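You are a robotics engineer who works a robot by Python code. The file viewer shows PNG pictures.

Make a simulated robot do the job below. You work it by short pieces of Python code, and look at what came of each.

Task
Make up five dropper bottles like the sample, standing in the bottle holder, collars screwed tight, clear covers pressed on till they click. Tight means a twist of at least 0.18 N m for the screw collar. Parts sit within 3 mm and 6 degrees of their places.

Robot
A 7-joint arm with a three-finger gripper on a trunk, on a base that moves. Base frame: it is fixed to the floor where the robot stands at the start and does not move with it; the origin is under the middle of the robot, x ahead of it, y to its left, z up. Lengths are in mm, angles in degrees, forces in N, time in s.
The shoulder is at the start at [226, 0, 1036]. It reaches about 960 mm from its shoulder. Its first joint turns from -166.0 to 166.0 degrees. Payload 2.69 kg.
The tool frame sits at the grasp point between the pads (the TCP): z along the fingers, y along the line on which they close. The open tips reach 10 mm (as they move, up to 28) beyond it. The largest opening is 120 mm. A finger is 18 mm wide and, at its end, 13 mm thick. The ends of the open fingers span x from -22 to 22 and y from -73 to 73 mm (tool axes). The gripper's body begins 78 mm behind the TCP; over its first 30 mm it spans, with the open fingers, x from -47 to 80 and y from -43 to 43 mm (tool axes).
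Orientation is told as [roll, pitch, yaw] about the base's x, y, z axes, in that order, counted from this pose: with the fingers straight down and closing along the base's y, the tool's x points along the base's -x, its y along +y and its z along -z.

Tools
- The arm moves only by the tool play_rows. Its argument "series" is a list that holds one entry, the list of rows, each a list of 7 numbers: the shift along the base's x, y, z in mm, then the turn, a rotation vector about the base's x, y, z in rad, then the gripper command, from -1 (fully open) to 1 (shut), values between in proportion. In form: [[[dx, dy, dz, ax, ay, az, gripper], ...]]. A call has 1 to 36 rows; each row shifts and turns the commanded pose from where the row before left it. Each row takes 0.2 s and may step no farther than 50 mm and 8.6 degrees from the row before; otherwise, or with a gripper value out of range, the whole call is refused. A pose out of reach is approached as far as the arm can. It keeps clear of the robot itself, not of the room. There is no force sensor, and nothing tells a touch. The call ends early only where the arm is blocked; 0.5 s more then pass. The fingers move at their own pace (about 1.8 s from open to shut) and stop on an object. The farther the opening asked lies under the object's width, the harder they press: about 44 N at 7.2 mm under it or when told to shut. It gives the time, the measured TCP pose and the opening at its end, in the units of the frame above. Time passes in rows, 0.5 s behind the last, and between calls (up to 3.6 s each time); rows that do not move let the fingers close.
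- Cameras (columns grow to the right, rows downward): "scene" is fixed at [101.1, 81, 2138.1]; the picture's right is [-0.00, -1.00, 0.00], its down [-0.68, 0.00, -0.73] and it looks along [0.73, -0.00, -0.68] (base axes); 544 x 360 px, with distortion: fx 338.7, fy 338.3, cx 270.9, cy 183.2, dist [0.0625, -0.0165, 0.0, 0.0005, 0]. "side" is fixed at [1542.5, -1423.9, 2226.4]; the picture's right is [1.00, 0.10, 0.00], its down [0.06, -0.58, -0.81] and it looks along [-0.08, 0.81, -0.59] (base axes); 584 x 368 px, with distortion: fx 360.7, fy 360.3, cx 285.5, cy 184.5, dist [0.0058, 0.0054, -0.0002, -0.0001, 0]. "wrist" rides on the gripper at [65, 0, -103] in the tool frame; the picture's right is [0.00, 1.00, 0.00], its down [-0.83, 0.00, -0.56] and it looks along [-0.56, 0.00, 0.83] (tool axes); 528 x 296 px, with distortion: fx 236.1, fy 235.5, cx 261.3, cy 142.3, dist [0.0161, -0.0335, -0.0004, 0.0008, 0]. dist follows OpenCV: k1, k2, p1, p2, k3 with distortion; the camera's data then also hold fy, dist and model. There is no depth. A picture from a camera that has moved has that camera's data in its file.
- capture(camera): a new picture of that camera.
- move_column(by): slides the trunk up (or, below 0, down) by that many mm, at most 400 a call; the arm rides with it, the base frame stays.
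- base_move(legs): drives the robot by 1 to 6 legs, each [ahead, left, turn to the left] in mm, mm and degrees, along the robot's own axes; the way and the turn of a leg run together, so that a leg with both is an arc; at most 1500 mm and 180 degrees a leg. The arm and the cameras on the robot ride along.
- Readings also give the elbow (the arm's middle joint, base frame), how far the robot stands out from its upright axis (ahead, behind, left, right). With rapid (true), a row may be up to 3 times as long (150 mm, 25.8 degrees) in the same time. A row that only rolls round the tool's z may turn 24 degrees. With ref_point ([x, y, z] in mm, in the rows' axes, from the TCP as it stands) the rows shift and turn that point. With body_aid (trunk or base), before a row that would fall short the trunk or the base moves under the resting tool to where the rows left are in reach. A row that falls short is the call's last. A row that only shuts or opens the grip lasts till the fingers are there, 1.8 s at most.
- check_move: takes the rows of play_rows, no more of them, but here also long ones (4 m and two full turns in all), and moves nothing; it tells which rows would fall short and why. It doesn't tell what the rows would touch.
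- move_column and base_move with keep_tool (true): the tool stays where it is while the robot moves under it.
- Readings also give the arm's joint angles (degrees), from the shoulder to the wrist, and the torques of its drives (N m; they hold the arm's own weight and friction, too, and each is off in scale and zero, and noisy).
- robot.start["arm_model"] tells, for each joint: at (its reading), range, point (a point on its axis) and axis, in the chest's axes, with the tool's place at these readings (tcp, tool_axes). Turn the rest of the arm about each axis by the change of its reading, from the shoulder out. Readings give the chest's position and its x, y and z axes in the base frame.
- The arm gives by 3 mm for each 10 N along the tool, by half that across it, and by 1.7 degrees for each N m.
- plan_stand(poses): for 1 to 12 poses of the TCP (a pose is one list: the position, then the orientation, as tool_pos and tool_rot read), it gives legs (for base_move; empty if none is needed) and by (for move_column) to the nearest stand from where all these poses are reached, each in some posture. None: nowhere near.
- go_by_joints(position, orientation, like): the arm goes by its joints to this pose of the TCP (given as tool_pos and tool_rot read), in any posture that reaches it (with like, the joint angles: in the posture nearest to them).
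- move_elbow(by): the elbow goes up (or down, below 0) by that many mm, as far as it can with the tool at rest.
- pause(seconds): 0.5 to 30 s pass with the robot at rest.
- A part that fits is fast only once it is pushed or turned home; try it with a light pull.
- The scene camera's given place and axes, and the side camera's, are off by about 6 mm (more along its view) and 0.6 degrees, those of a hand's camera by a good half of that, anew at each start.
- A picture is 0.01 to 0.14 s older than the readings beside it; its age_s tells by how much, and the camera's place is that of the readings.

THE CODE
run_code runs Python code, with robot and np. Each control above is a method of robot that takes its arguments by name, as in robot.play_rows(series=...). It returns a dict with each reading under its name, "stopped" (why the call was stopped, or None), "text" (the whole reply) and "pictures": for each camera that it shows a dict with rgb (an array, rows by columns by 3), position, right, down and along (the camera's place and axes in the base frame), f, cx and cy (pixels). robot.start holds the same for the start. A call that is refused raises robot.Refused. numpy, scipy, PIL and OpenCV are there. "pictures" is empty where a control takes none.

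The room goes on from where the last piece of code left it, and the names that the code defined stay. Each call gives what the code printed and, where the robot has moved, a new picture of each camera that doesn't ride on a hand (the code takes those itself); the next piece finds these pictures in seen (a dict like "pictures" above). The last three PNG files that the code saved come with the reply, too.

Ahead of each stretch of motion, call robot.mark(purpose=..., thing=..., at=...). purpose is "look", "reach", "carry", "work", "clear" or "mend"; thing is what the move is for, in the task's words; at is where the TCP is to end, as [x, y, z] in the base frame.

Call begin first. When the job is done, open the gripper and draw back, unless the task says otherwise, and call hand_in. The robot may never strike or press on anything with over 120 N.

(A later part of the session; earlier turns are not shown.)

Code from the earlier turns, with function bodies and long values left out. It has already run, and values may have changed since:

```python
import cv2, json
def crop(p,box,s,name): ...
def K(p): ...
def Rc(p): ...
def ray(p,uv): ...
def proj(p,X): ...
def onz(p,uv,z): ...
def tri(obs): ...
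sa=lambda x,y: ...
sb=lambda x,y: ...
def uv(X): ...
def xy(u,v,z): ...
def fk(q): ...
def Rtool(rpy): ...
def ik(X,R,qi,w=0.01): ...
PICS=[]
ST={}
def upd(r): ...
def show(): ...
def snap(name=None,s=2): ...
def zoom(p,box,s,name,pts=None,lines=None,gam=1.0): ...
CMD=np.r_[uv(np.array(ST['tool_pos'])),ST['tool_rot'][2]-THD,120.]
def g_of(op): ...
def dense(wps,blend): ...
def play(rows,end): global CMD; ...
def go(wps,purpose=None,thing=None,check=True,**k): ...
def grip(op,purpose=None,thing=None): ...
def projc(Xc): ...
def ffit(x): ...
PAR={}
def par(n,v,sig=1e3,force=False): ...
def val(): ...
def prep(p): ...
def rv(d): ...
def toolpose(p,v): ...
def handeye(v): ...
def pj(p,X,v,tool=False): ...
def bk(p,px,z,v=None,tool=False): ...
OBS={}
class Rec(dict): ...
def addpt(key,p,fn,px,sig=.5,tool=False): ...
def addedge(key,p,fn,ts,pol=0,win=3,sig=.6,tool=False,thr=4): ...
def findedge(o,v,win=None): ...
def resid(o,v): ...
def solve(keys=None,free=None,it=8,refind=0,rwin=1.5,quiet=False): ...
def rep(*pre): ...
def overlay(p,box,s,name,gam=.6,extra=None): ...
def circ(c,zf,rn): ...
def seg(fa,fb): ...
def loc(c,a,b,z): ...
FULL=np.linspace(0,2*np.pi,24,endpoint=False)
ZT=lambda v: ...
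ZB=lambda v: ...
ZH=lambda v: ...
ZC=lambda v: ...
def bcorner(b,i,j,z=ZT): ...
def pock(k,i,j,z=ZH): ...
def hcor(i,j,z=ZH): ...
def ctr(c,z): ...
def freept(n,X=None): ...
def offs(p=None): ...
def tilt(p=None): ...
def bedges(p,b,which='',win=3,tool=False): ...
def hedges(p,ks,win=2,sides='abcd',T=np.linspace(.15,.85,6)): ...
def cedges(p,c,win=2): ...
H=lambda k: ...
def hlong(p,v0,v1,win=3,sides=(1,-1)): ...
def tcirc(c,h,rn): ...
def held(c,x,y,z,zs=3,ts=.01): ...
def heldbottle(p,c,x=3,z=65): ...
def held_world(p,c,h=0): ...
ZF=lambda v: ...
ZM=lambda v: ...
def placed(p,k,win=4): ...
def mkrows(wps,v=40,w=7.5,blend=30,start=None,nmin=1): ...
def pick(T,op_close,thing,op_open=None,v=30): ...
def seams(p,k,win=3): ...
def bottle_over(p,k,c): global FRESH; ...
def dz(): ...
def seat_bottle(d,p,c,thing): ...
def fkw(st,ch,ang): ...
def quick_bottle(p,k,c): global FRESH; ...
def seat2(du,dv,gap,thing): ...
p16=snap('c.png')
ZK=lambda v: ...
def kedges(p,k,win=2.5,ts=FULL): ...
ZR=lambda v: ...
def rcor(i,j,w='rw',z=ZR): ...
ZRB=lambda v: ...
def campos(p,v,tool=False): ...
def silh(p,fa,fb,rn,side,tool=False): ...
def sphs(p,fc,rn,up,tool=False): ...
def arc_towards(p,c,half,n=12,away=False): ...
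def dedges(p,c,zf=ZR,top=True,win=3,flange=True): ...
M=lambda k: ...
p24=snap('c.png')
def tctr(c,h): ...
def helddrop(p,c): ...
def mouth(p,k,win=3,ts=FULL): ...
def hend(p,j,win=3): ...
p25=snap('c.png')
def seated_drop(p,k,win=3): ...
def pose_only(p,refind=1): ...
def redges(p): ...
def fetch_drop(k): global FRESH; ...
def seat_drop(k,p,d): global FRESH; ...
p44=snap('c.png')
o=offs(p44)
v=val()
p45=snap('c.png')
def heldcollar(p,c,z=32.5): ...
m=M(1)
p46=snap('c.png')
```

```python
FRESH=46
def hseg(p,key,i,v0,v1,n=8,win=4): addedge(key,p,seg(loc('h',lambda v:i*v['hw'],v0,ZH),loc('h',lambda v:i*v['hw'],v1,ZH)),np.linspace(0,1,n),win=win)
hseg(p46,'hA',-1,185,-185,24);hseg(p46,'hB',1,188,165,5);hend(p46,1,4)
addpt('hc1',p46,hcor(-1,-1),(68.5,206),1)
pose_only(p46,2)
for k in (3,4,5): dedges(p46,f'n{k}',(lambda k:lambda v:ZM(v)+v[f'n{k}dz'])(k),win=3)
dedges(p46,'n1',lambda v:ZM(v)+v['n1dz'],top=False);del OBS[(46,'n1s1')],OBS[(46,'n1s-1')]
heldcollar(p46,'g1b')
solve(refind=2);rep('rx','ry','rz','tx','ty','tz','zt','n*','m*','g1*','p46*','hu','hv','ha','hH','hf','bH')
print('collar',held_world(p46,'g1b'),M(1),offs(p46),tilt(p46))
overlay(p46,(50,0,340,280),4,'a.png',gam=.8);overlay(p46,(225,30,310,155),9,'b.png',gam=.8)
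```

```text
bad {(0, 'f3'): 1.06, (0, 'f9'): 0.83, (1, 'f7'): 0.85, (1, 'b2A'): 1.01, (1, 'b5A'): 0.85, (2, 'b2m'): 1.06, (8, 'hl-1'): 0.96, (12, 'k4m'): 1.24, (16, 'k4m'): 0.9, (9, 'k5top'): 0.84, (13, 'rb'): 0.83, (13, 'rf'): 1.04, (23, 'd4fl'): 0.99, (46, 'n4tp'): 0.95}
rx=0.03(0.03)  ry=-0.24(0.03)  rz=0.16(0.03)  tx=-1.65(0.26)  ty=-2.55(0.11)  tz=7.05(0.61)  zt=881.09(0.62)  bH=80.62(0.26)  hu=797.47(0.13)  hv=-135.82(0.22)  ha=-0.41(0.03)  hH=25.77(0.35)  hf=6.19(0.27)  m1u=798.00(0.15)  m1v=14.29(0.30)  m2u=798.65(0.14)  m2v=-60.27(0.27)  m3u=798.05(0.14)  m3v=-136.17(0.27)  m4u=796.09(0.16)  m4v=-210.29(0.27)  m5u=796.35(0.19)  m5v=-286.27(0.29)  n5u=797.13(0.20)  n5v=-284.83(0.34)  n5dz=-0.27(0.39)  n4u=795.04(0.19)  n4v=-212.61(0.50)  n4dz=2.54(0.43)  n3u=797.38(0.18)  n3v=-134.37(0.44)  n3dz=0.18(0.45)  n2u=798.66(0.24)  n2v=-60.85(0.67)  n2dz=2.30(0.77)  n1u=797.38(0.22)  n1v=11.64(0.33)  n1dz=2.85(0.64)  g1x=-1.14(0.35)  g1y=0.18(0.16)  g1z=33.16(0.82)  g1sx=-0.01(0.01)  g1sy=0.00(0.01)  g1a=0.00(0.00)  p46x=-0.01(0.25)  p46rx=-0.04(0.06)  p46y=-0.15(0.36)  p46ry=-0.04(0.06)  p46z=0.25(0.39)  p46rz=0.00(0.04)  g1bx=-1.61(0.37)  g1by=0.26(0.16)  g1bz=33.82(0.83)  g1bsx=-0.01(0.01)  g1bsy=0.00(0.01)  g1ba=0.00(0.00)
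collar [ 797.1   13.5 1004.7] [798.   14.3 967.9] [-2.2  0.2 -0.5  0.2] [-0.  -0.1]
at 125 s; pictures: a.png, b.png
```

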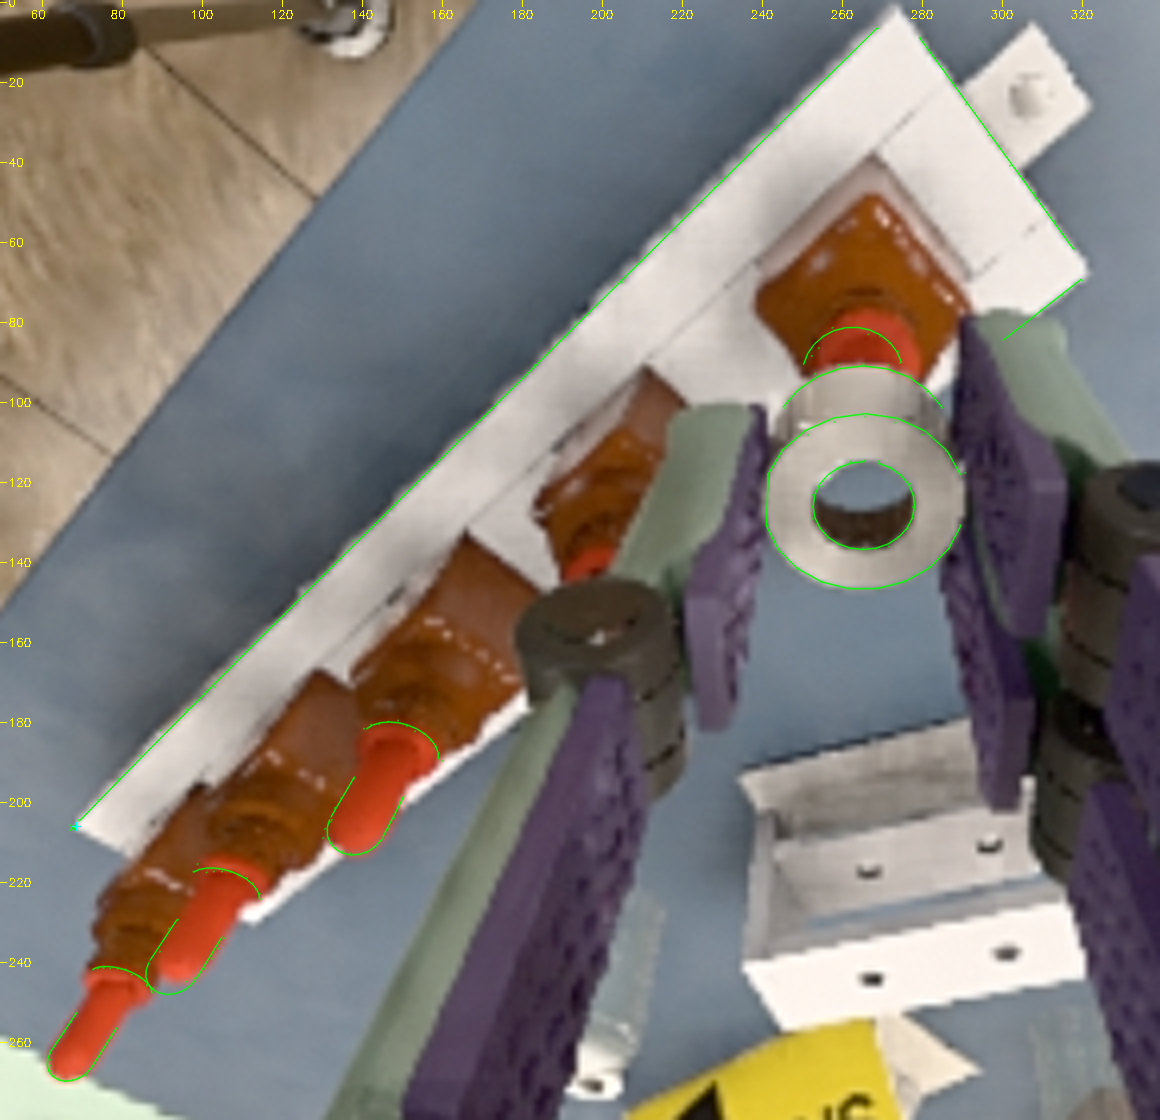

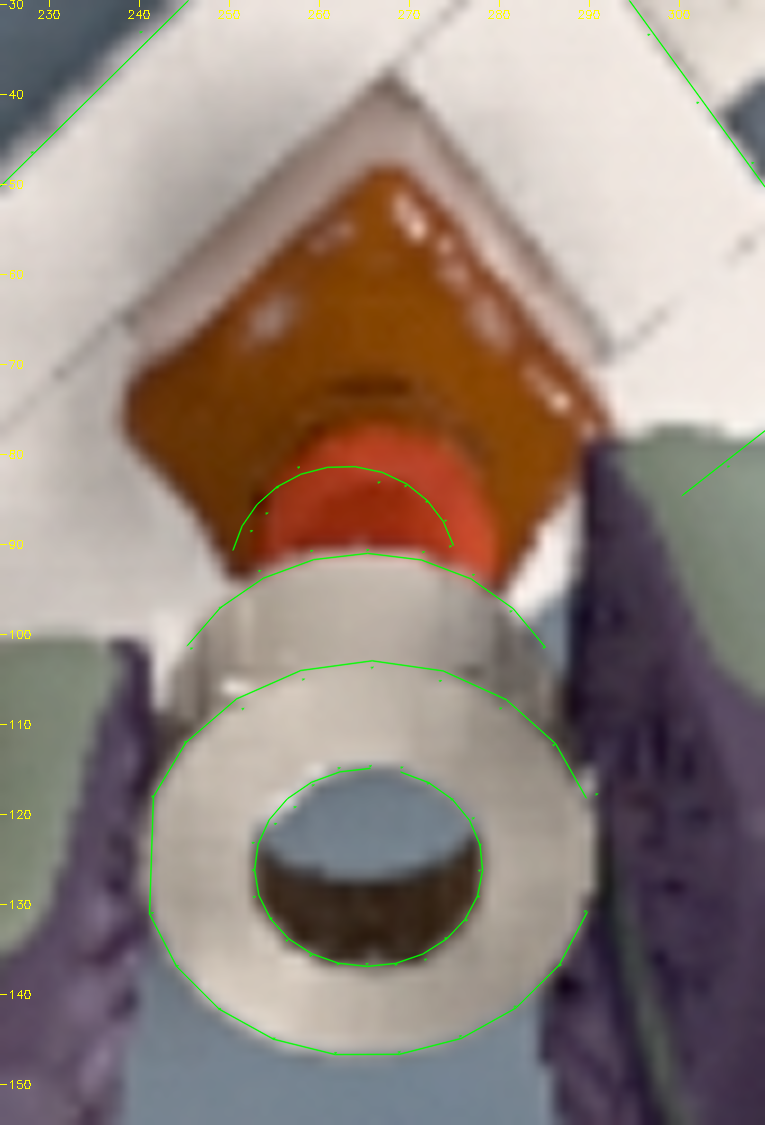

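```python
for k in range(1,6):
    PAR[f'n{k}dz']=[0.,0.,0.]
    if k in (1,2,4): PAR[f'n{k}u'][0]=M(k)[0];PAR[f'n{k}v'][0]=M(k)[1]
ks=[q for q in OBS if q[1][0]=='n']
for q in ks: findedge(OBS[q],val(),3)
solve(ks,free=lambda n:n[0]=='n',refind=2);solve(quiet=True)
for k in range(1,6): print(k,np.array([PAR[f'n{k}u'][0],PAR[f'n{k}v'][0]])-M(k)[:2])
print('collar',held_world(p46,'g1'),held_world(p46,'g1b'),M(1),offs(p46))
v=val();ex=[pj(p46,circ('m1',ZM,'bro')(v,np.linspace(0,6.3,30)),v)]+[pj(p46,[loc('h',i*17.6+v['m1u']-H(1)[0],150+j*17.6+v['m1v']-H(1)[1],lambda v:ZF(v)+53)(v) for i,j in [(1,1),(1,-1),(-1,-1),(-1,1),(1,1)]],v)]
overlay(p46,(225,30,310,155),9,'b.png',gam=.8,extra=ex)
```

```text
bad {(31, 'n4fl'): 0.88, (46, 'n1fl'): 0.98}
1 [0. 0.]
2 [0.5 0.5]
3 [-0.5  1.4]
4 [-0.7 -0.9]
5 [0.9 1.4]
collar [ 796.8   13.5 1005.5] [ 797.2   13.3 1004.8] [798.   14.2 968. ] [-2.2 -0.  -0.3  0.2]
at 125 s; pictures: b.png
```

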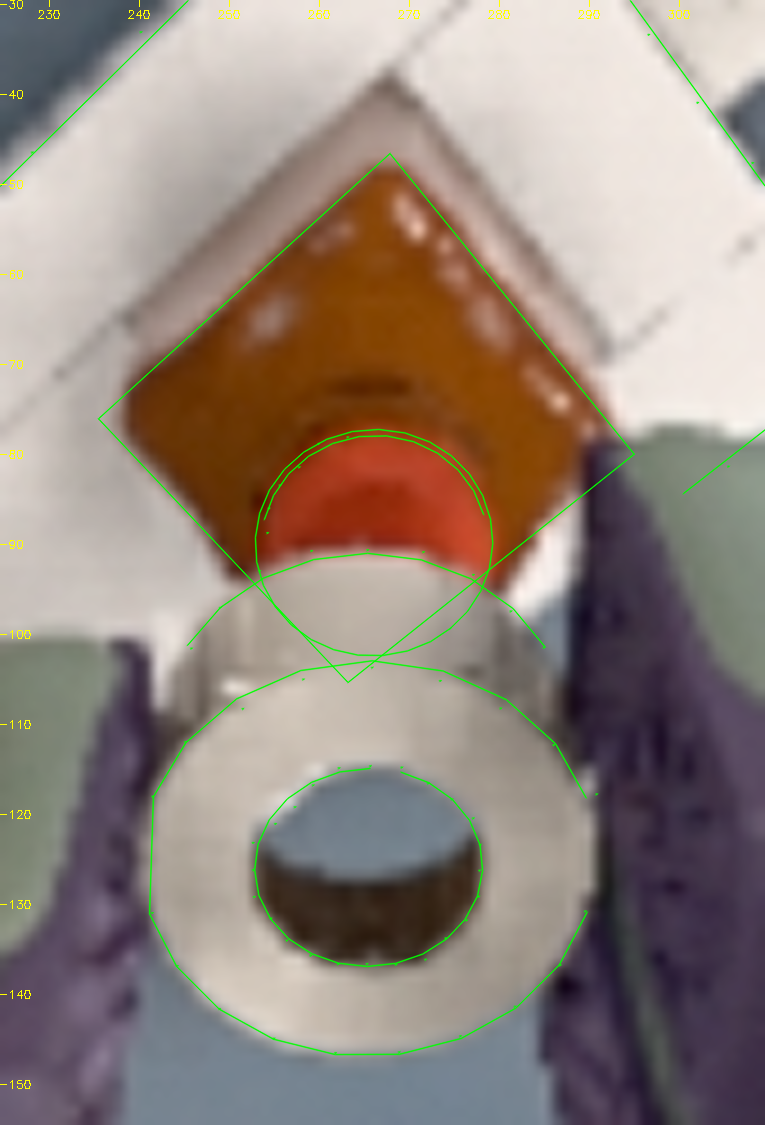

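```python
r=go([(CMD[0]+.2,CMD[1]+.7,CMD[2]-5),(CMD[0]+.2,CMD[1]+.7,CMD[2]-31.5)],'carry','first collar',blend=2,v=9)
p47=snap('c.png');prep(p47);FRESH=47
hseg(p47,'hA',-1,180,-120,24);hseg(p47,'hB',1,188,175,4);hend(p47,1,4);pose_only(p47,2)
heldcollar(p47,'g1c');solve([q for q in OBS if q[0]==47],free=lambda n:n.startswith('g1c'),refind=1,quiet=True);rep('g1c*')
print('collar',held_world(p47,'g1'),M(1),offs(p47),tilt(p47));overlay(p47,(215,20,320,175),7,'b.png',gam=.8)
```

```text
t 126.9 stop None pos [ 719.4  347.9 1008.7] uv [ 799.    14.1 1008.7] rot [-0.2, 0.2, -17.0] open 25.9 
  q [-112.1, 108.8, 63.3, 125.2, 58.8, 99.5, -157.9] tq [-1.57, 10.41, -6.92, -5.5, -0.12, -0.03, 0.04] elbow [ 455.2  105.7 1169. ]
  cmd [ 798.2   15.  1007.5  318.    23.5] meas-cmd [ 0.8 -0.9  1.2] 0.2 rows 6
pic 47 [ 656.7  366.4 1110.6]
g1cx=-1.16(0.28)  g1cy=0.19(0.14)  g1cz=33.11(0.56)  g1csx=-0.01(0.01)  g1csy=0.00(0.01)  g1ca=0.00(0.00)
collar [799.2  14.1 975.1] [798.   14.2 968. ] [ 0.1 -0.2  0.7  0. ] [-0.1 -0. ]
at 127 s; pictures: scene, side, c.png, b.png
```

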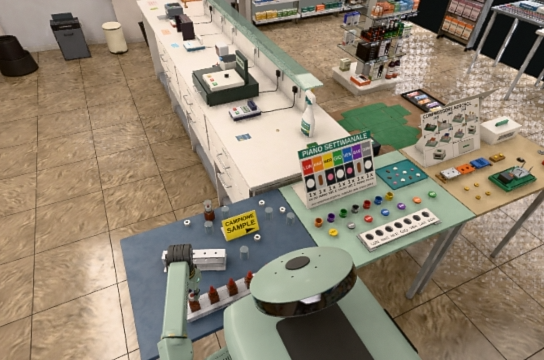

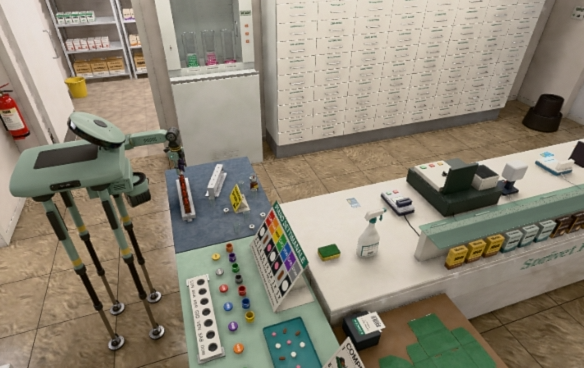

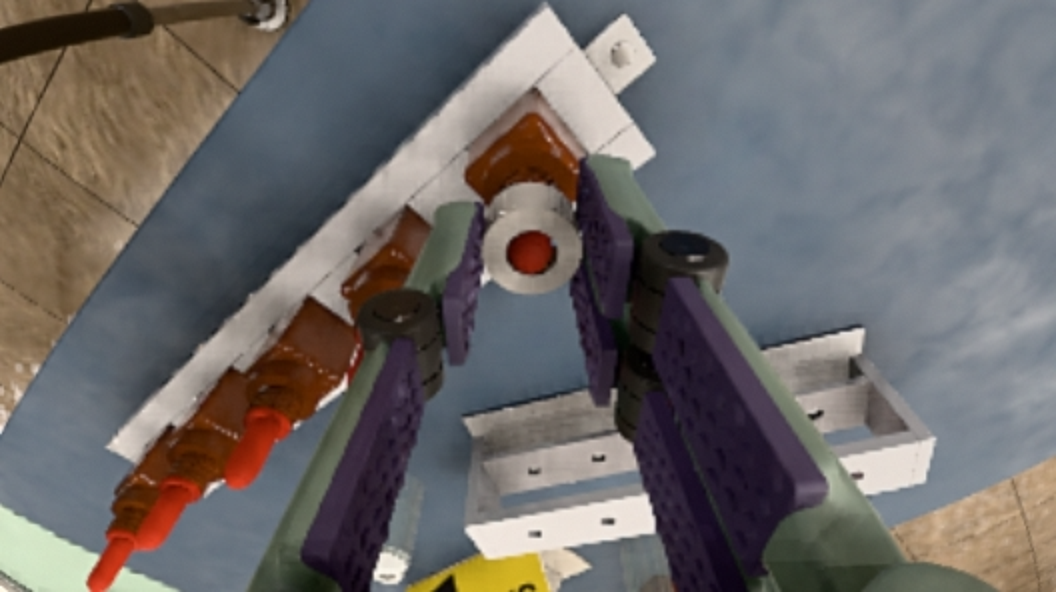

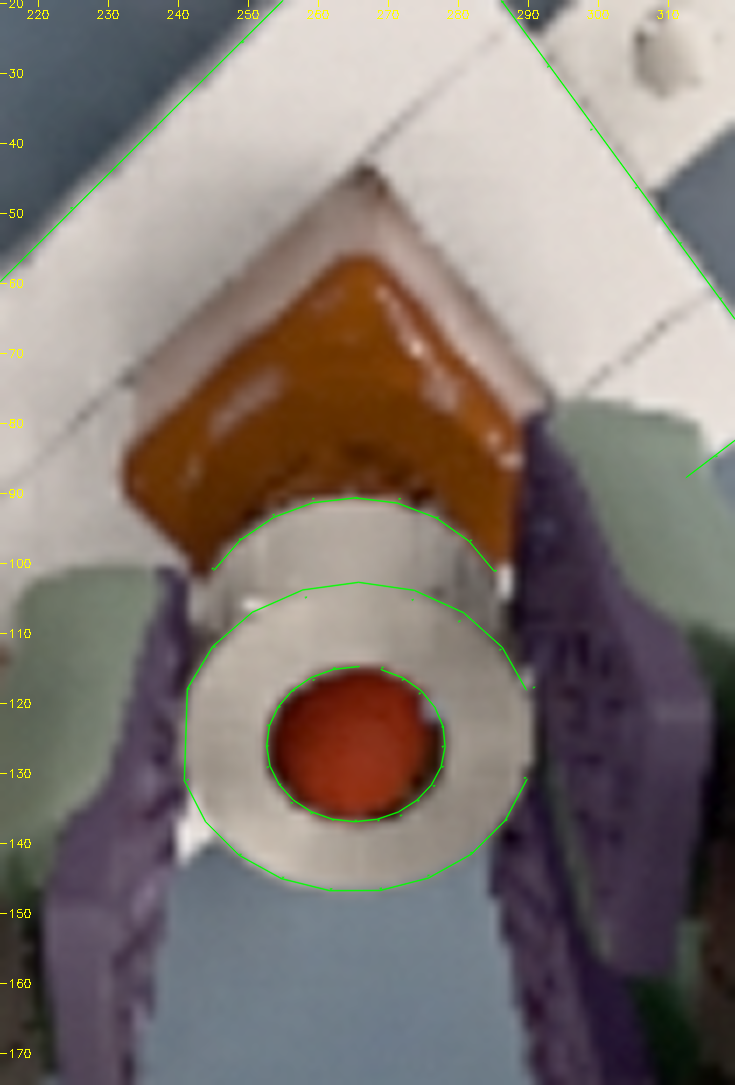

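```python
def collar_state(c,k,name=None,segs=None):
    global FRESH
    p=snap();prep(p);FRESH=p['id']
    auto_holder(p);pose_only(p,2)
    cc=f'{c}_{p["id"]}';v=val();heldcollar(p,cc,v[c+'z'])
    solve([q for q in OBS if q[0]==p['id']],free=lambda n:n.startswith(cc),refind=1,quiet=True);v=val()
    print('in tool',[round(v[cc+a]-v[c+a],2) for a in 'xyz'],'collar-neck',held_world(p,c)-M(k),'offs',offs(p),'J7',ST['joint angles'][6],'tq',ST['joint torques'])
    if name: overlay(p,(150,0,380,230),4,name,gam=.8)
    return p
FMASK=np.zeros((296,528),np.uint8)
cv2.fillPoly(FMASK,[np.array([(105,296),(170,140),(205,95),(230,85),(285,72),(325,70),(345,108),(372,118),(455,296)])],1)
def auto_holder(p,win=3.5):
    v=val();C=campos(p,v)
    def free_of(X):
        q=pj(p,X,v);ok=(q[:,0]>4)&(q[:,0]<523)&(q[:,1]>4)&(q[:,1]<291)
        ok&=FMASK[np.clip(q[:,1],0,295).astype(int),np.clip(q[:,0],0,527).astype(int)]==0
        Rh,th=handeye(v);R,t=toolpose(p,v);ok&=((((X-t)@R)-th)@Rh.T)[:,2]>30
        for s in np.linspace(0.02,.6,30):
            Y=X+(C-X)*s
            for k in range(1,6):
                m=M(k);dd=np.abs(Y[:,:2]-m[:2]).max(1);ok&=~((dd<np.where(Y[:,2]<950,21,BLK[k]))&(Y[:,2]<1003))
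        return ok
    for nm,f,n in [('hA',seg(hcor(-1,-1),hcor(-1,1)),44),('hB',seg(hcor(1,-1),hcor(1,1)),44),('hC',seg(hcor(-1,1),hcor(1,1)),10),('hD',seg(hcor(-1,-1),hcor(1,-1)),10)]:
        ts=np.linspace(.02 if n>20 else .08,.98 if n>20 else .92,n);ok=free_of(f(v,ts))
        if nm in('hC','hD'): ok&=np.abs(ts-.5)>.2
        if ok.sum()>1: addedge(nm,p,f,ts[ok],pol=0,win=win)
BLK={k:16 for k in range(1,6)}
r=go([(CMD[0]-1.1,CMD[1]+.1,CMD[2]-3),(CMD[0]-1.1,CMD[1]+.1,CMD[2]-13)],'carry','first collar',blend=1.5,v=6)
p=collar_state('g1',1,'a.png')
```

```text
t 127.9 stop None pos [717.5 347.9 996.6] uv [797.3  14.9 996.6] rot [-0.1, 0.1, -17.0] open 25.9 
  q [-112.4, 108.1, 64.5, 126.3, 60.1, 98.4, -158.1] tq [-0.69, 10.05, -4.49, -4.17, 0.12, -0.05, 0.0] elbow [ 456.4  103.  1163.2]
  cmd [797.1  15.1 994.5 318.   23.5] meas-cmd [ 0.2 -0.2  2.1] 0.2 rows 4
pic 48 [ 656.   367.7 1100.2]
in tool [np.float64(0.46), np.float64(0.01), np.float64(-0.94)] collar-neck [ 0.4  0.2 -4. ] offs [0.3 0.1 2.6 0.1] J7 -158.1 tq [-0.69, 10.05, -4.49, -4.17, 0.12, -0.05, 0.0]
at 128 s; pictures: scene, side, a.png
```

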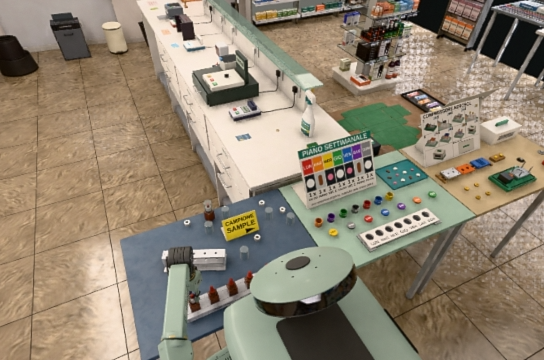

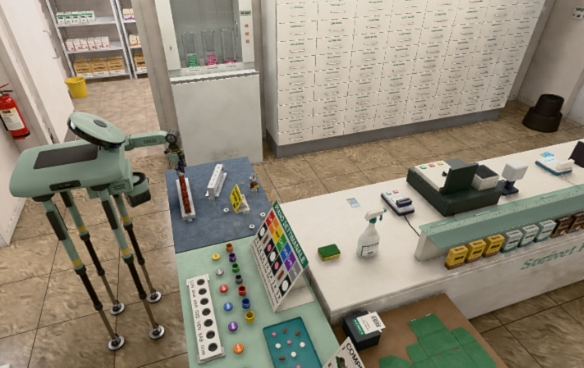

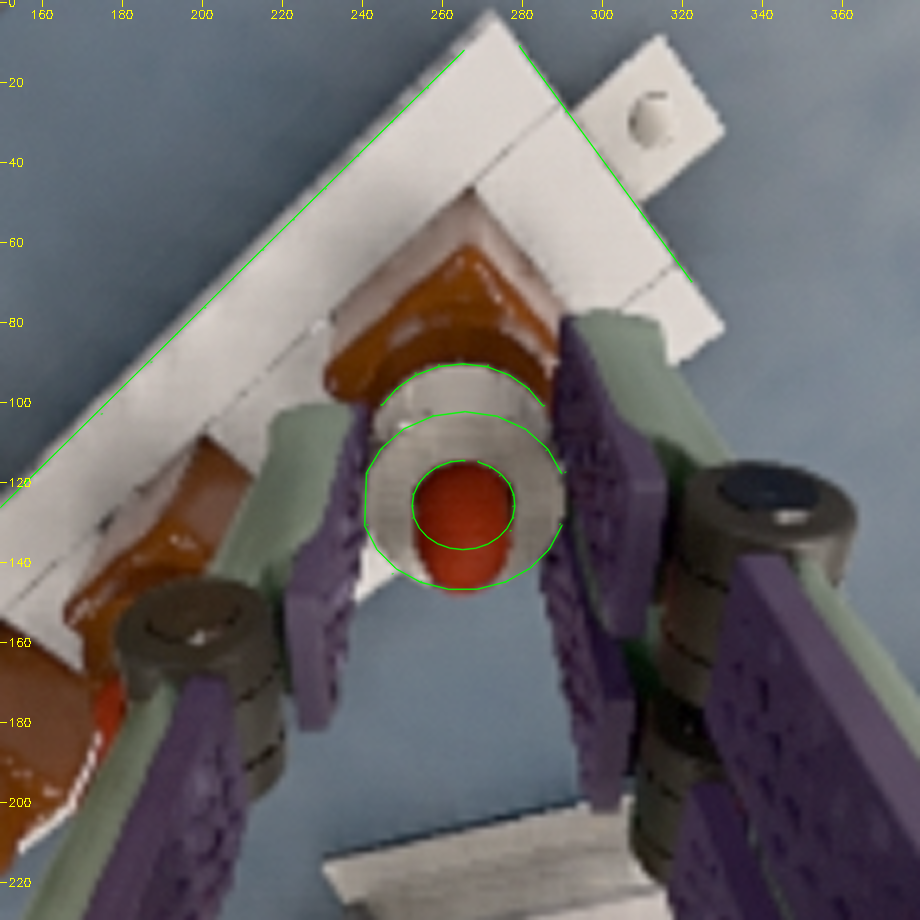

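```python
def screw(c,ang,dzz,thing,step=8.4,axis=None,mark=True):
    v=val();g=np.array([v[c+'x'],v[c+'y']])
    def ecc(y):
        y=np.radians(y);return -g[0]*np.array([np.cos(y),np.sin(y)])+g[1]*np.array([-np.sin(y),np.cos(y)])
    A0=CMD[:2]+ecc(CMD[3]);A1=A0 if axis is None else np.array(axis[:2]);n=int(np.ceil(abs(ang)/step));prev=CMD.copy();rows=[]
    for i in range(1,n+1):
        f=i/n;e=CMD.copy();e[3]-=ang*f;e[2]+=dzz*f;e[:2]=A0+(A1-A0)*min(1,i/3)-ecc(e[3]);d=e-prev;X=xy(*d[:3])
        rows.append([float(X[0]),float(X[1]),float(X[2]),0.,0.,float(np.radians(d[3])),g_of(e[4])]);prev=e
    t=robot.check_move(series=[rows[:36]])['text']
    if 'every row is in reach' not in t: print(t);raise RuntimeError('reach')
    if mark: robot.mark(purpose='work',thing=thing,at=[float(a) for a in xy(*prev[:3])])
    return play(rows,prev)
screw('g1',120,-1.5,'first collar')
p=collar_state('g1',1,'a.png')
```

```text
t 131.3 stop None pos [719.8 349.7 994.9] uv [800.1  15.5 994.9] rot [0.0, 0.1, -136.6] open 25.9 
  q [-110.9, 105.5, 63.8, 126.3, 61.6, 100.6, -39.9] tq [-0.85, 9.73, -5.11, -3.44, 0.11, -0.22, 0.13] elbow [ 458.4  113.5 1149.2]
  cmd [799.2  14.9 993.  198.   23.5] meas-cmd [0.9 0.6 1.9] 0.6 rows 15
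pic 49 [ 765.4  394.1 1097. ]
in tool [np.float64(0.48), np.float64(-0.03), np.float64(-1.32)] collar-neck [-0.1  0.5 -6.2] offs [-0.2  0.4  1.9  0.5] J7 -39.9 tq [-0.85, 9.73, -5.11, -3.44, 0.11, -0.22, 0.13]
at 131 s; pictures: scene, side, a.png
```

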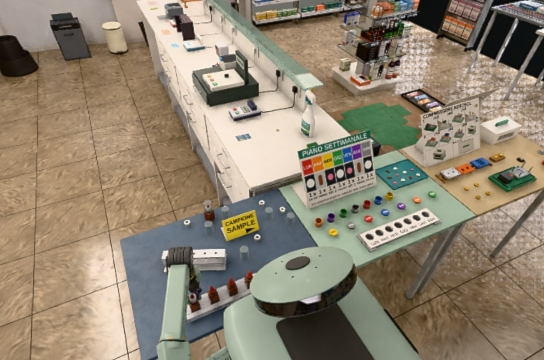

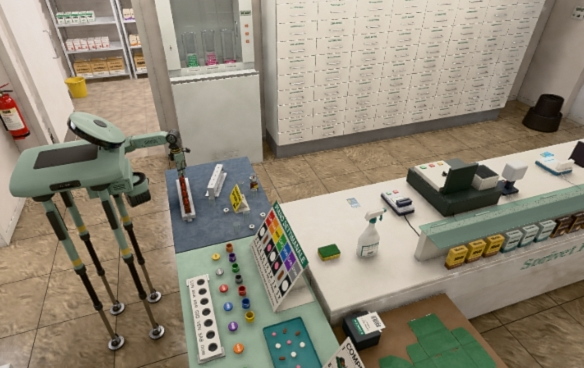

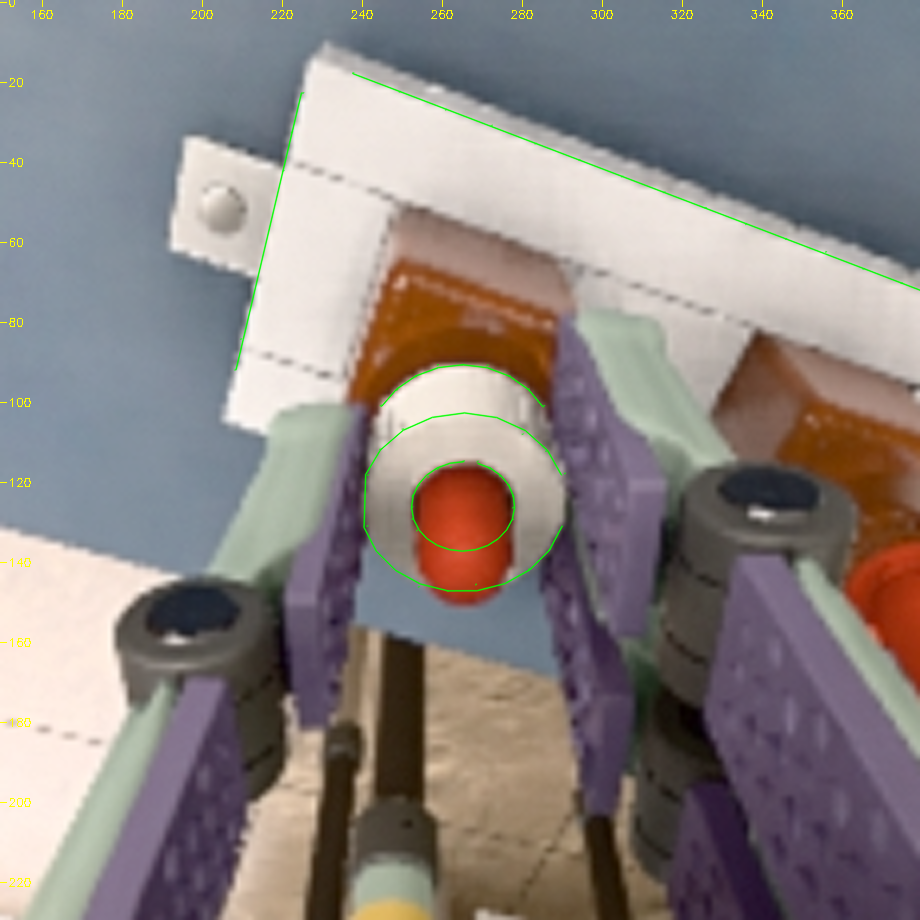

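```python
screw('g1',120,-1.8,'first collar')
p=collar_state('g1',1,'a.png')
```

```text
t 134.6 stop None pos [718.8 346.6 992.9] uv [797.9  13.1 992.9] rot [-0.2, 0.0, 103.0] open 25.9 
  q [-110.8, 104.8, 63.6, 126.9, 61.9, 100.7, 79.9] tq [-0.8, 9.87, -4.98, -3.05, -0.52, 0.06, 0.09] elbow [ 459.3  116.2 1143.7]
  cmd [798.   13.2 991.2  78.   23.5] meas-cmd [-0.1 -0.1  1.7] 0.2 rows 15
pic 50 [ 733.1  283.9 1094.5]
in tool [np.float64(0.16), np.float64(-0.08), np.float64(-1.57)] collar-neck [ 0.3  0.2 -8.2] offs [ 0.1 -0.   1.8  0.1] J7 79.9 tq [-0.8, 9.87, -4.98, -3.05, -0.52, 0.06, 0.09]
at 135 s; pictures: scene, side, a.png
```

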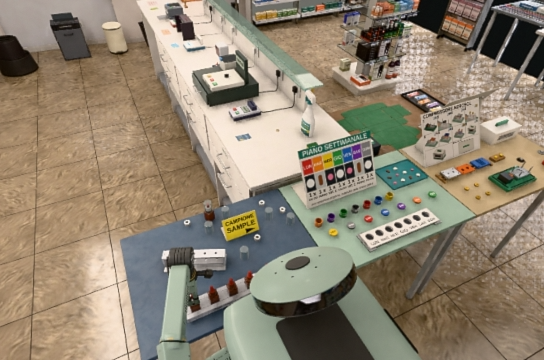

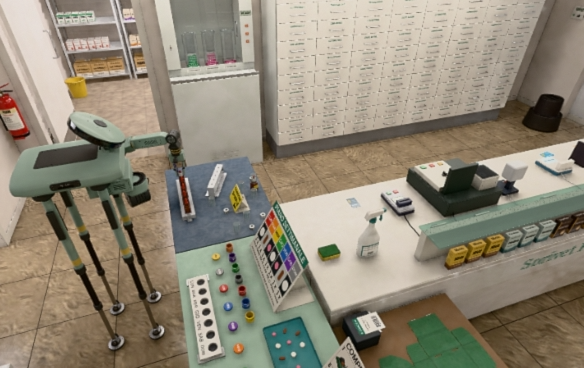

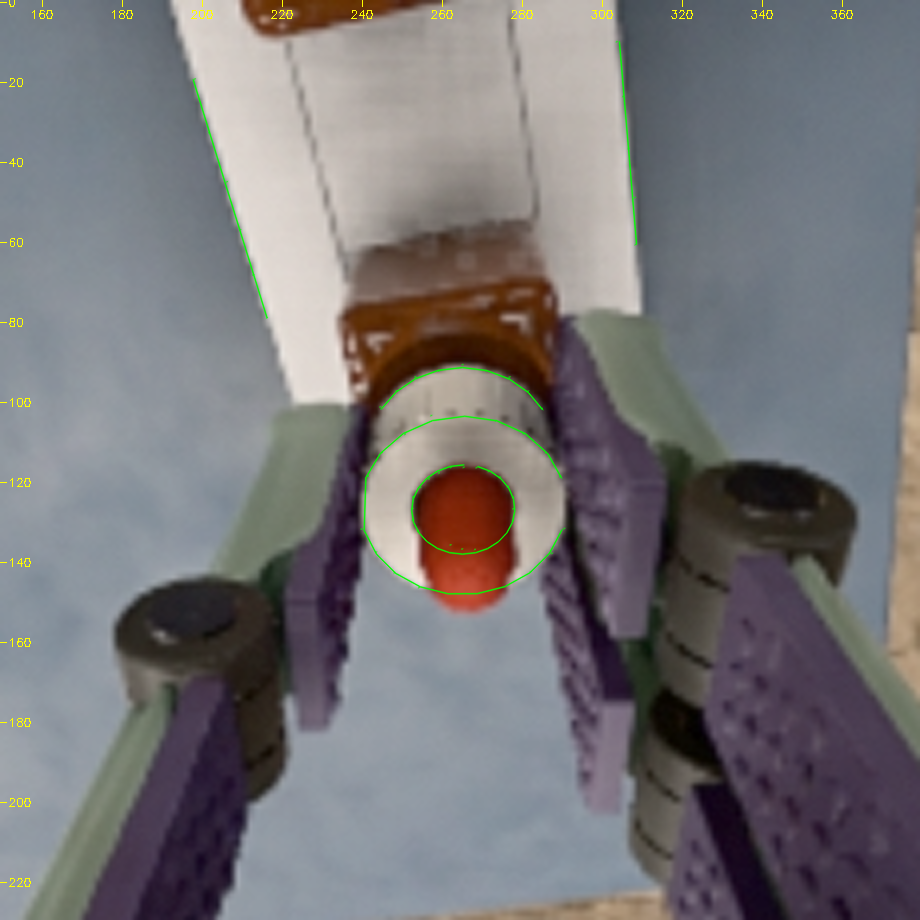

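```python
screw('g1',87,-.6,'first collar')
p=collar_state('g1',1,'a.png')
```

```text
t 137.3 stop None pos [717.5 347.4 991.8] uv [797.   14.4 991.8] rot [-0.1, -0.2, 16.1] open 25.9 
  q [-109.9, 102.3, 62.5, 126.9, 62.9, 103.2, 165.8] tq [-1.61, 10.47, -4.56, -3.07, -0.31, 0.54, 0.09] elbow [ 465.7  123.1 1128.2]
  cmd [796.9  14.4 990.6  -9.   23.5] meas-cmd [0.1 0.  1.2] 0.3 rows 11
pic 51 [ 655.8  330.1 1094.3]
in tool [np.float64(0.2), np.float64(-0.03), np.float64(-1.85)] collar-neck [ 0.2  0.4 -9.1] offs [-0.   0.3  1.4  0.3] J7 165.8 tq [-1.61, 10.47, -4.56, -3.07, -0.31, 0.54, 0.09]
at 137 s; pictures: scene, side, a.png
```

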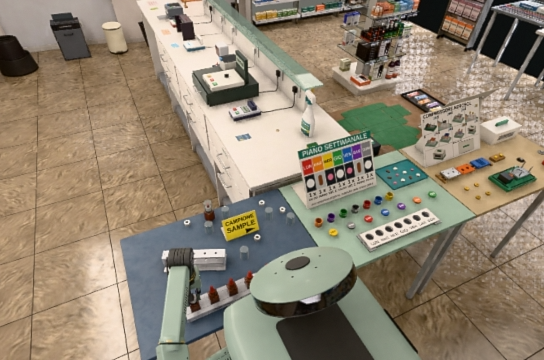

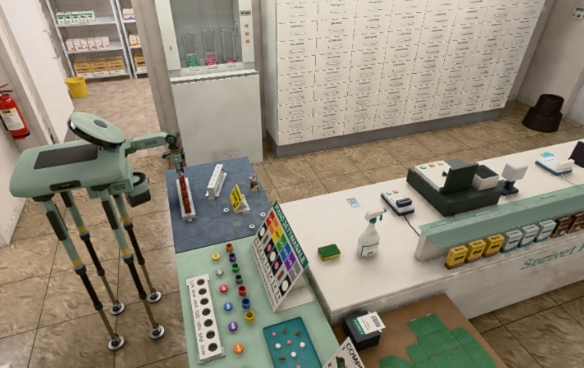

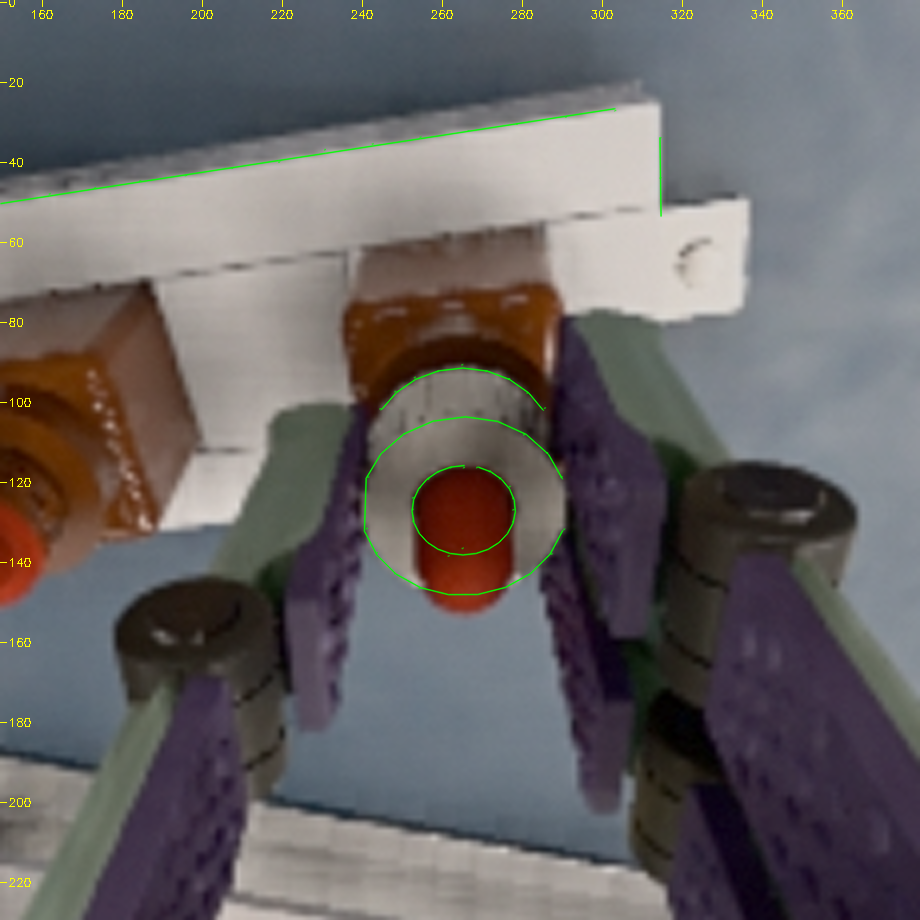

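```python
def rewind(ang,axis,thing,op_open=38,op_close=23.0,dzz=0):
    # open while stepping onto the collar's axis, roll back, close
    e=CMD.copy();e[:2]=axis[:2];e[2]+=dzz;e[3]+=ang;e[4]=op_close;X=xy(*(e-CMD)[:3]);g=g_of(op_open)
    n=int(np.ceil(ang/23))+1;w=np.ones(n);w[0]=w[-1]=.55;w*=ang/w.sum()
    rows=[[0,0,0,0,0,0,g],[float(X[0]),float(X[1]),float(X[2]),0,0,0,g]]+[[0,0,0,0,0,float(np.radians(a)),g] for a in w]+[[0,0,0,0,0,0,g],[0,0,0,0,0,0,g_of(op_close)]]
    t=robot.check_move(series=[rows])['text']
    if 'every row is in reach' not in t: print(t);raise RuntimeError('reach')
    robot.mark(purpose='work',thing=thing,at=[float(a) for a in xy(*e[:3])])
    return play(rows,e)
rewind(327,M(1)[:2]+[.2,.2],'first collar',dzz=.8)
p=snap();prep(p);FRESH=p['id'];auto_holder(p);pose_only(p,2);heldcollar(p,'g1r',32)
solve([q for q in OBS if q[0]==p['id']],free=lambda n:n.startswith('g1r'),refind=2,quiet=True);rep('g1r*');print(held_world(p,'g1r')-M(1),offs(p));overlay(p,(150,0,380,230),4,'a.png',gam=.8)
```

```text
t 142.2 stop None pos [717.9 348.2 990.2] uv [797.7  15.  990.2] rot [0.1, 0.0, -16.8] open 25.9 
  q [-113.9, 110.8, 66.4, 126.8, 59.2, 95.0, -156.7] tq [-1.1, 10.27, -6.93, -5.47, -0.07, 0.05, 0.07] elbow [ 450.1   97.3 1175.2]
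  cmd [798.2  14.4 991.4 318.   23. ] meas-cmd [-0.4  0.5 -1.2] 0.4 rows 20
pic 52 [ 656.3  367.3 1092.6]
g1rx=-1.82(0.38)  g1ry=0.50(0.16)  g1rz=31.98(0.84)  g1rsx=0.00(0.01)  g1rsy=0.01(0.01)  g1ra=0.00(0.00)
[ 1.9 -0.1 -9.3] [-0.   0.5 -0.8  0.3]
at 142 s; pictures: scene, side, a.png
```

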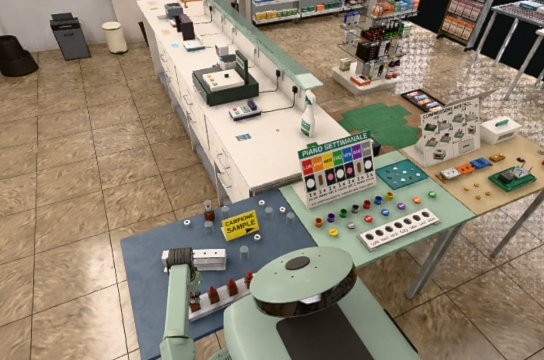

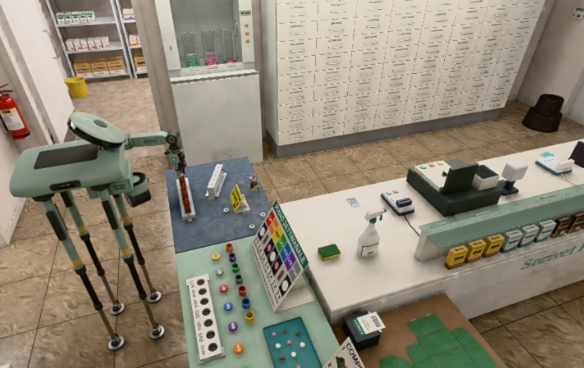

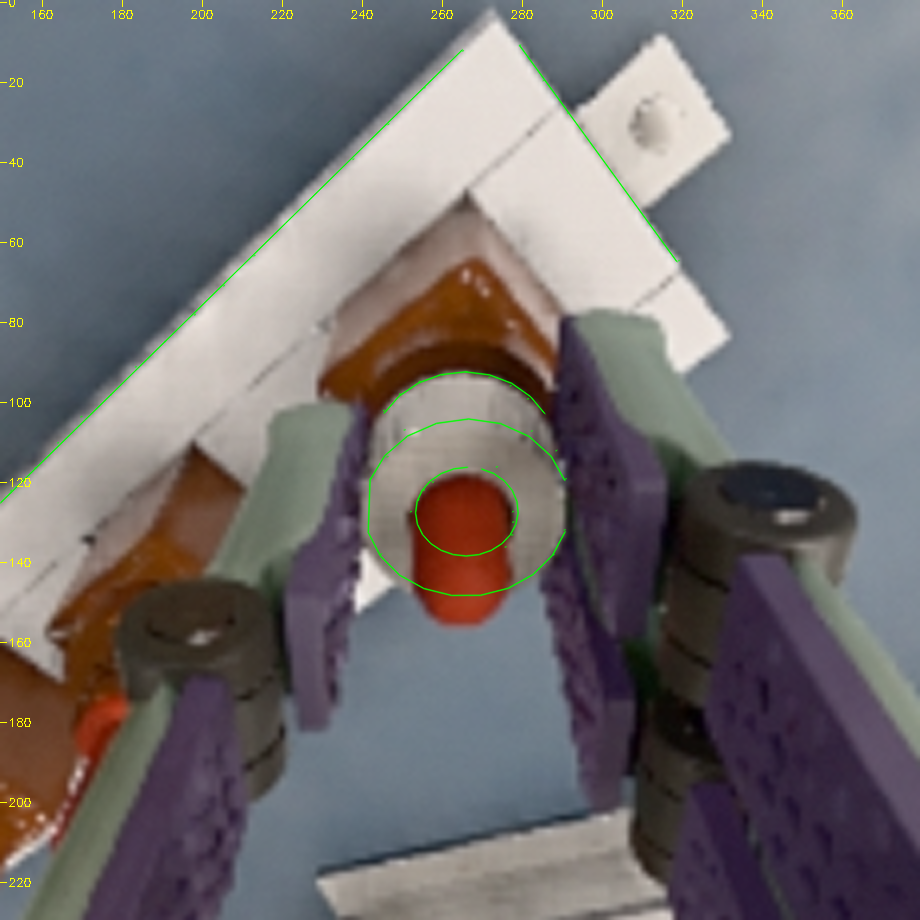

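```python
def heldcollar2(p,c,z,zs=.7,x=-1):
    prep(p);held(c,x,.3,z,zs,.003)
    for q in [q for q in OBS if q[0]==p['id'] and q[1].startswith(c)]: del OBS[q]
    addedge(c+'ro',p,tcirc(c,lambda v:v['cH'],'cro'),np.r_[np.linspace(1.9,2.45,5),np.linspace(3.85,4.4,5)],pol=0,win=2.5,tool=True)
    addedge(c+'ri',p,tcirc(c,lambda v:v['cH'],'cri'),np.linspace(-1.5,1.5,13),pol=1,win=2.5,tool=True)
    addedge(c+'bot',p,tcirc(c,lambda v:0,'cro'),np.linspace(-.9,.9,11),pol=-1,win=2.5,tool=True)
    solve([q for q in OBS if q[0]==p['id'] and q[1].startswith(c)],free=lambda n:n.startswith(c),refind=2,quiet=True)
def collar_state(c,k,name=None):
    global FRESH
    p=snap();prep(p);FRESH=p['id'];auto_holder(p);pose_only(p,2)
    cc=f'{c}_{p["id"]}';v=val();heldcollar2(p,cc,v[c+'z'],2,v[c+'x']);v=val()
    print('in tool',np.array([v[cc+a] for a in 'xyz']),'was',np.array([v[c+a] for a in 'xyz']),'collar-neck',held_world(p,c)-M(k),'offs',offs(p),'J7',ST['joint angles'][6],'tq',ST['joint torques'])
    if name: overlay(p,(190,30,340,180),6,name,gam=.8)
    return p
heldcollar2(p,'g1r',30.7);rep('g1r*');print(held_world(p,'g1r')-M(1))
screw('g1r',180,-2.2,'first collar',axis=M(1)+[.3,.2,0])
p=collar_state('g1r',1,'a.png')
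```

```text
g1rx=-1.35(0.25)  g1ry=-0.02(0.10)  g1rz=29.91(0.47)  g1rsx=-0.00(0.00)  g1rsy=-0.00(0.00)  g1ra=0.00(0.00)
[ 1.2 -0.2 -7.2]
t 147.0 stop None pos [719.3 347.6 989. ] uv [798.8  13.8 989. ] rot [-0.2, -0.1, 163.0] open 25.9 
  q [-110.6, 104.4, 64.0, 127.2, 62.6, 100.8, 19.5] tq [-0.8, 10.81, -6.75, -4.88, -0.17, 0.08, 0.06] elbow [ 461.6  115.  1139.5]
  cmd [799.3  13.5 989.2 138.   23. ] meas-cmd [-0.5  0.3 -0.2] 0.2 rows 22
pic 53 [ 781.5  329.  1089.9]
in tool [-0.7 -0.1 28.3] was [-1.3 -0.  29.9] collar-neck [-1.6  0.5 -9.5] offs [-1.9  0.2 -0.9  0.2] J7 19.5 tq [-0.8, 10.81, -6.75, -4.88, -0.17, 0.08, 0.06]
at 147 s; pictures: scene, side, a.png
```

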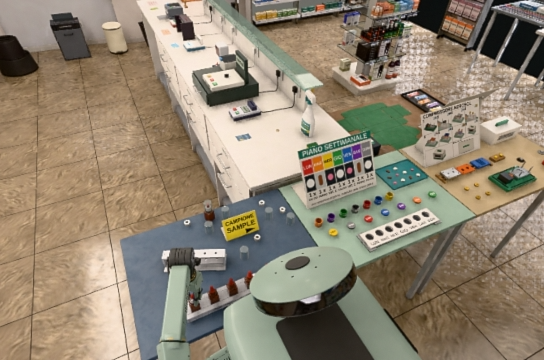

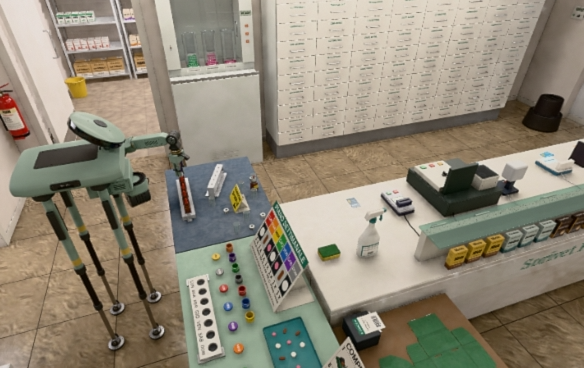

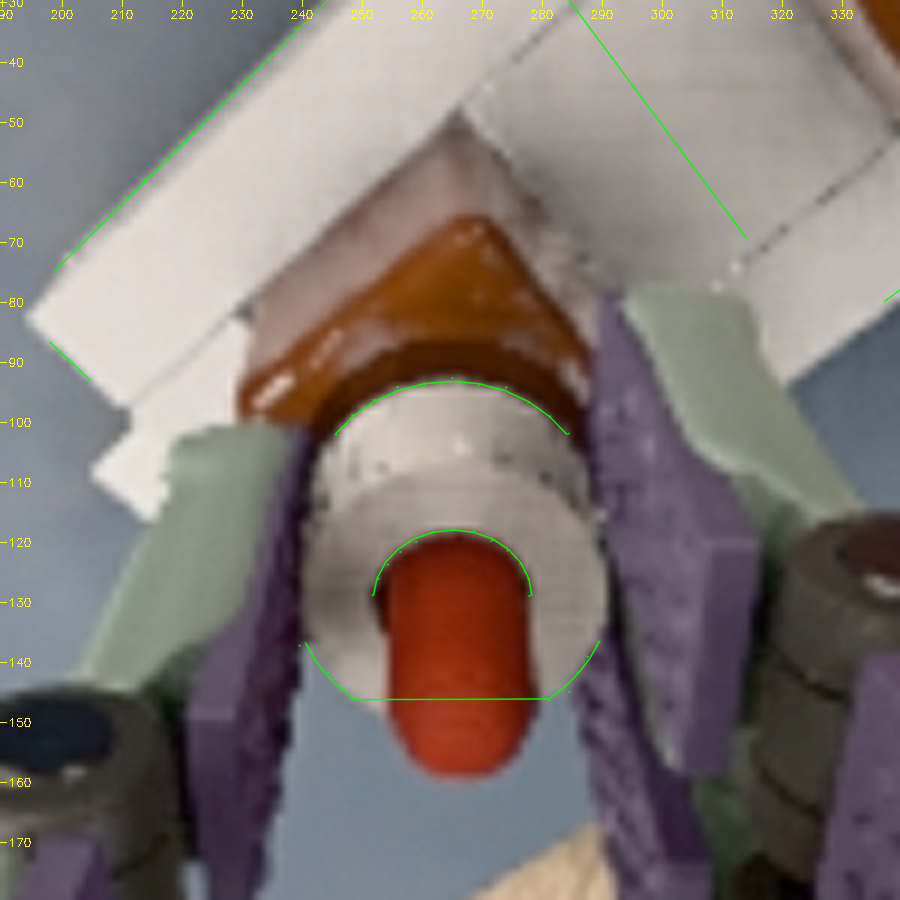

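```python
def clean_holder():
    v=val()
    for q,o in list(OBS.items()):
        if q[1] in('hA','hB','hC','hD') and 'ts' in o:
            R,t=toolpose(o['p'],v);Rh,th=handeye(v);Xc=((o['fn'](v,o['ts'])-t)@R-th)@Rh.T
            ok=np.hypot(Xc[:,0],Xc[:,1])/Xc[:,2]<1.35
            if not ok.all():
                if ok.sum()<2: del OBS[q]
                else: o['ts']=o['ts'][ok];findedge(o,v)
_ah=auto_holder
def auto_holder(p,win=3.5): _ah(p,win);clean_holder()
clean_holder()
for i in range(48,54):
    for a in 'xyz': PAR[f'p{i}{a}'][0]=0;PAR[f'p{i}r{a}'][0]=0
    for q,o in OBS.items():
        if q[0]==i and q[1][0]=='h': findedge(o,val(),3)
    pose_only(PICS[i],2);print(i,toolpose(PICS[i],val())[1],offs(PICS[i]))
# sample
for n,x in [('su',1213.7),('sv',-176.8),('sc',85),('sb',110),('sk',113)]: par(n,x,10)
def showsample(p,name,s=12):
    v=val();t=np.linspace(0,6.3,40);ex=[]
    for z,r_ in [(v['sc']-v['cH'],14),(v['sc'],14),(v['sc'],7),(v['sk'],18.4),(55,18.4)]:
        ex.append(pj(p,np.c_[v['su']+r_*np.cos(t),v['sv']+r_*np.sin(t),np.full(40,v['zt']+z)],v))
    c=pj(p,[[v['su'],v['sv'],v['zt']+85]],v)[0].astype(int);box=(max(c[0]-30,0),max(c[1]-45,0),min(c[0]+30,528),min(c[1]+45,296))
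    overlay(p,box,s,name,gam=.9,extra=ex)
showsample(p16,'a.png',10);showsample(p24,'b.png',10);showsample(p25,'c.png',10)
```

```text
48 [797.4  15.2 997.1] [0.3 0.1 2.6 0.1]
49 [799.   15.4 994.9] [-0.2  0.4  1.9  0.5]
50 [798.1  13.2 993. ] [ 0.1 -0.   1.8  0.1]
51 [796.9  14.7 992. ] [-0.   0.3  1.4  0.3]
52 [798.2  15.  990.6] [-0.   0.5 -0.8  0.3]
53 [798.9  13.8 988.5] [-0.3  0.2 -0.7  0.2]
at 147 s; pictures: a.png, b.png, c.png
```

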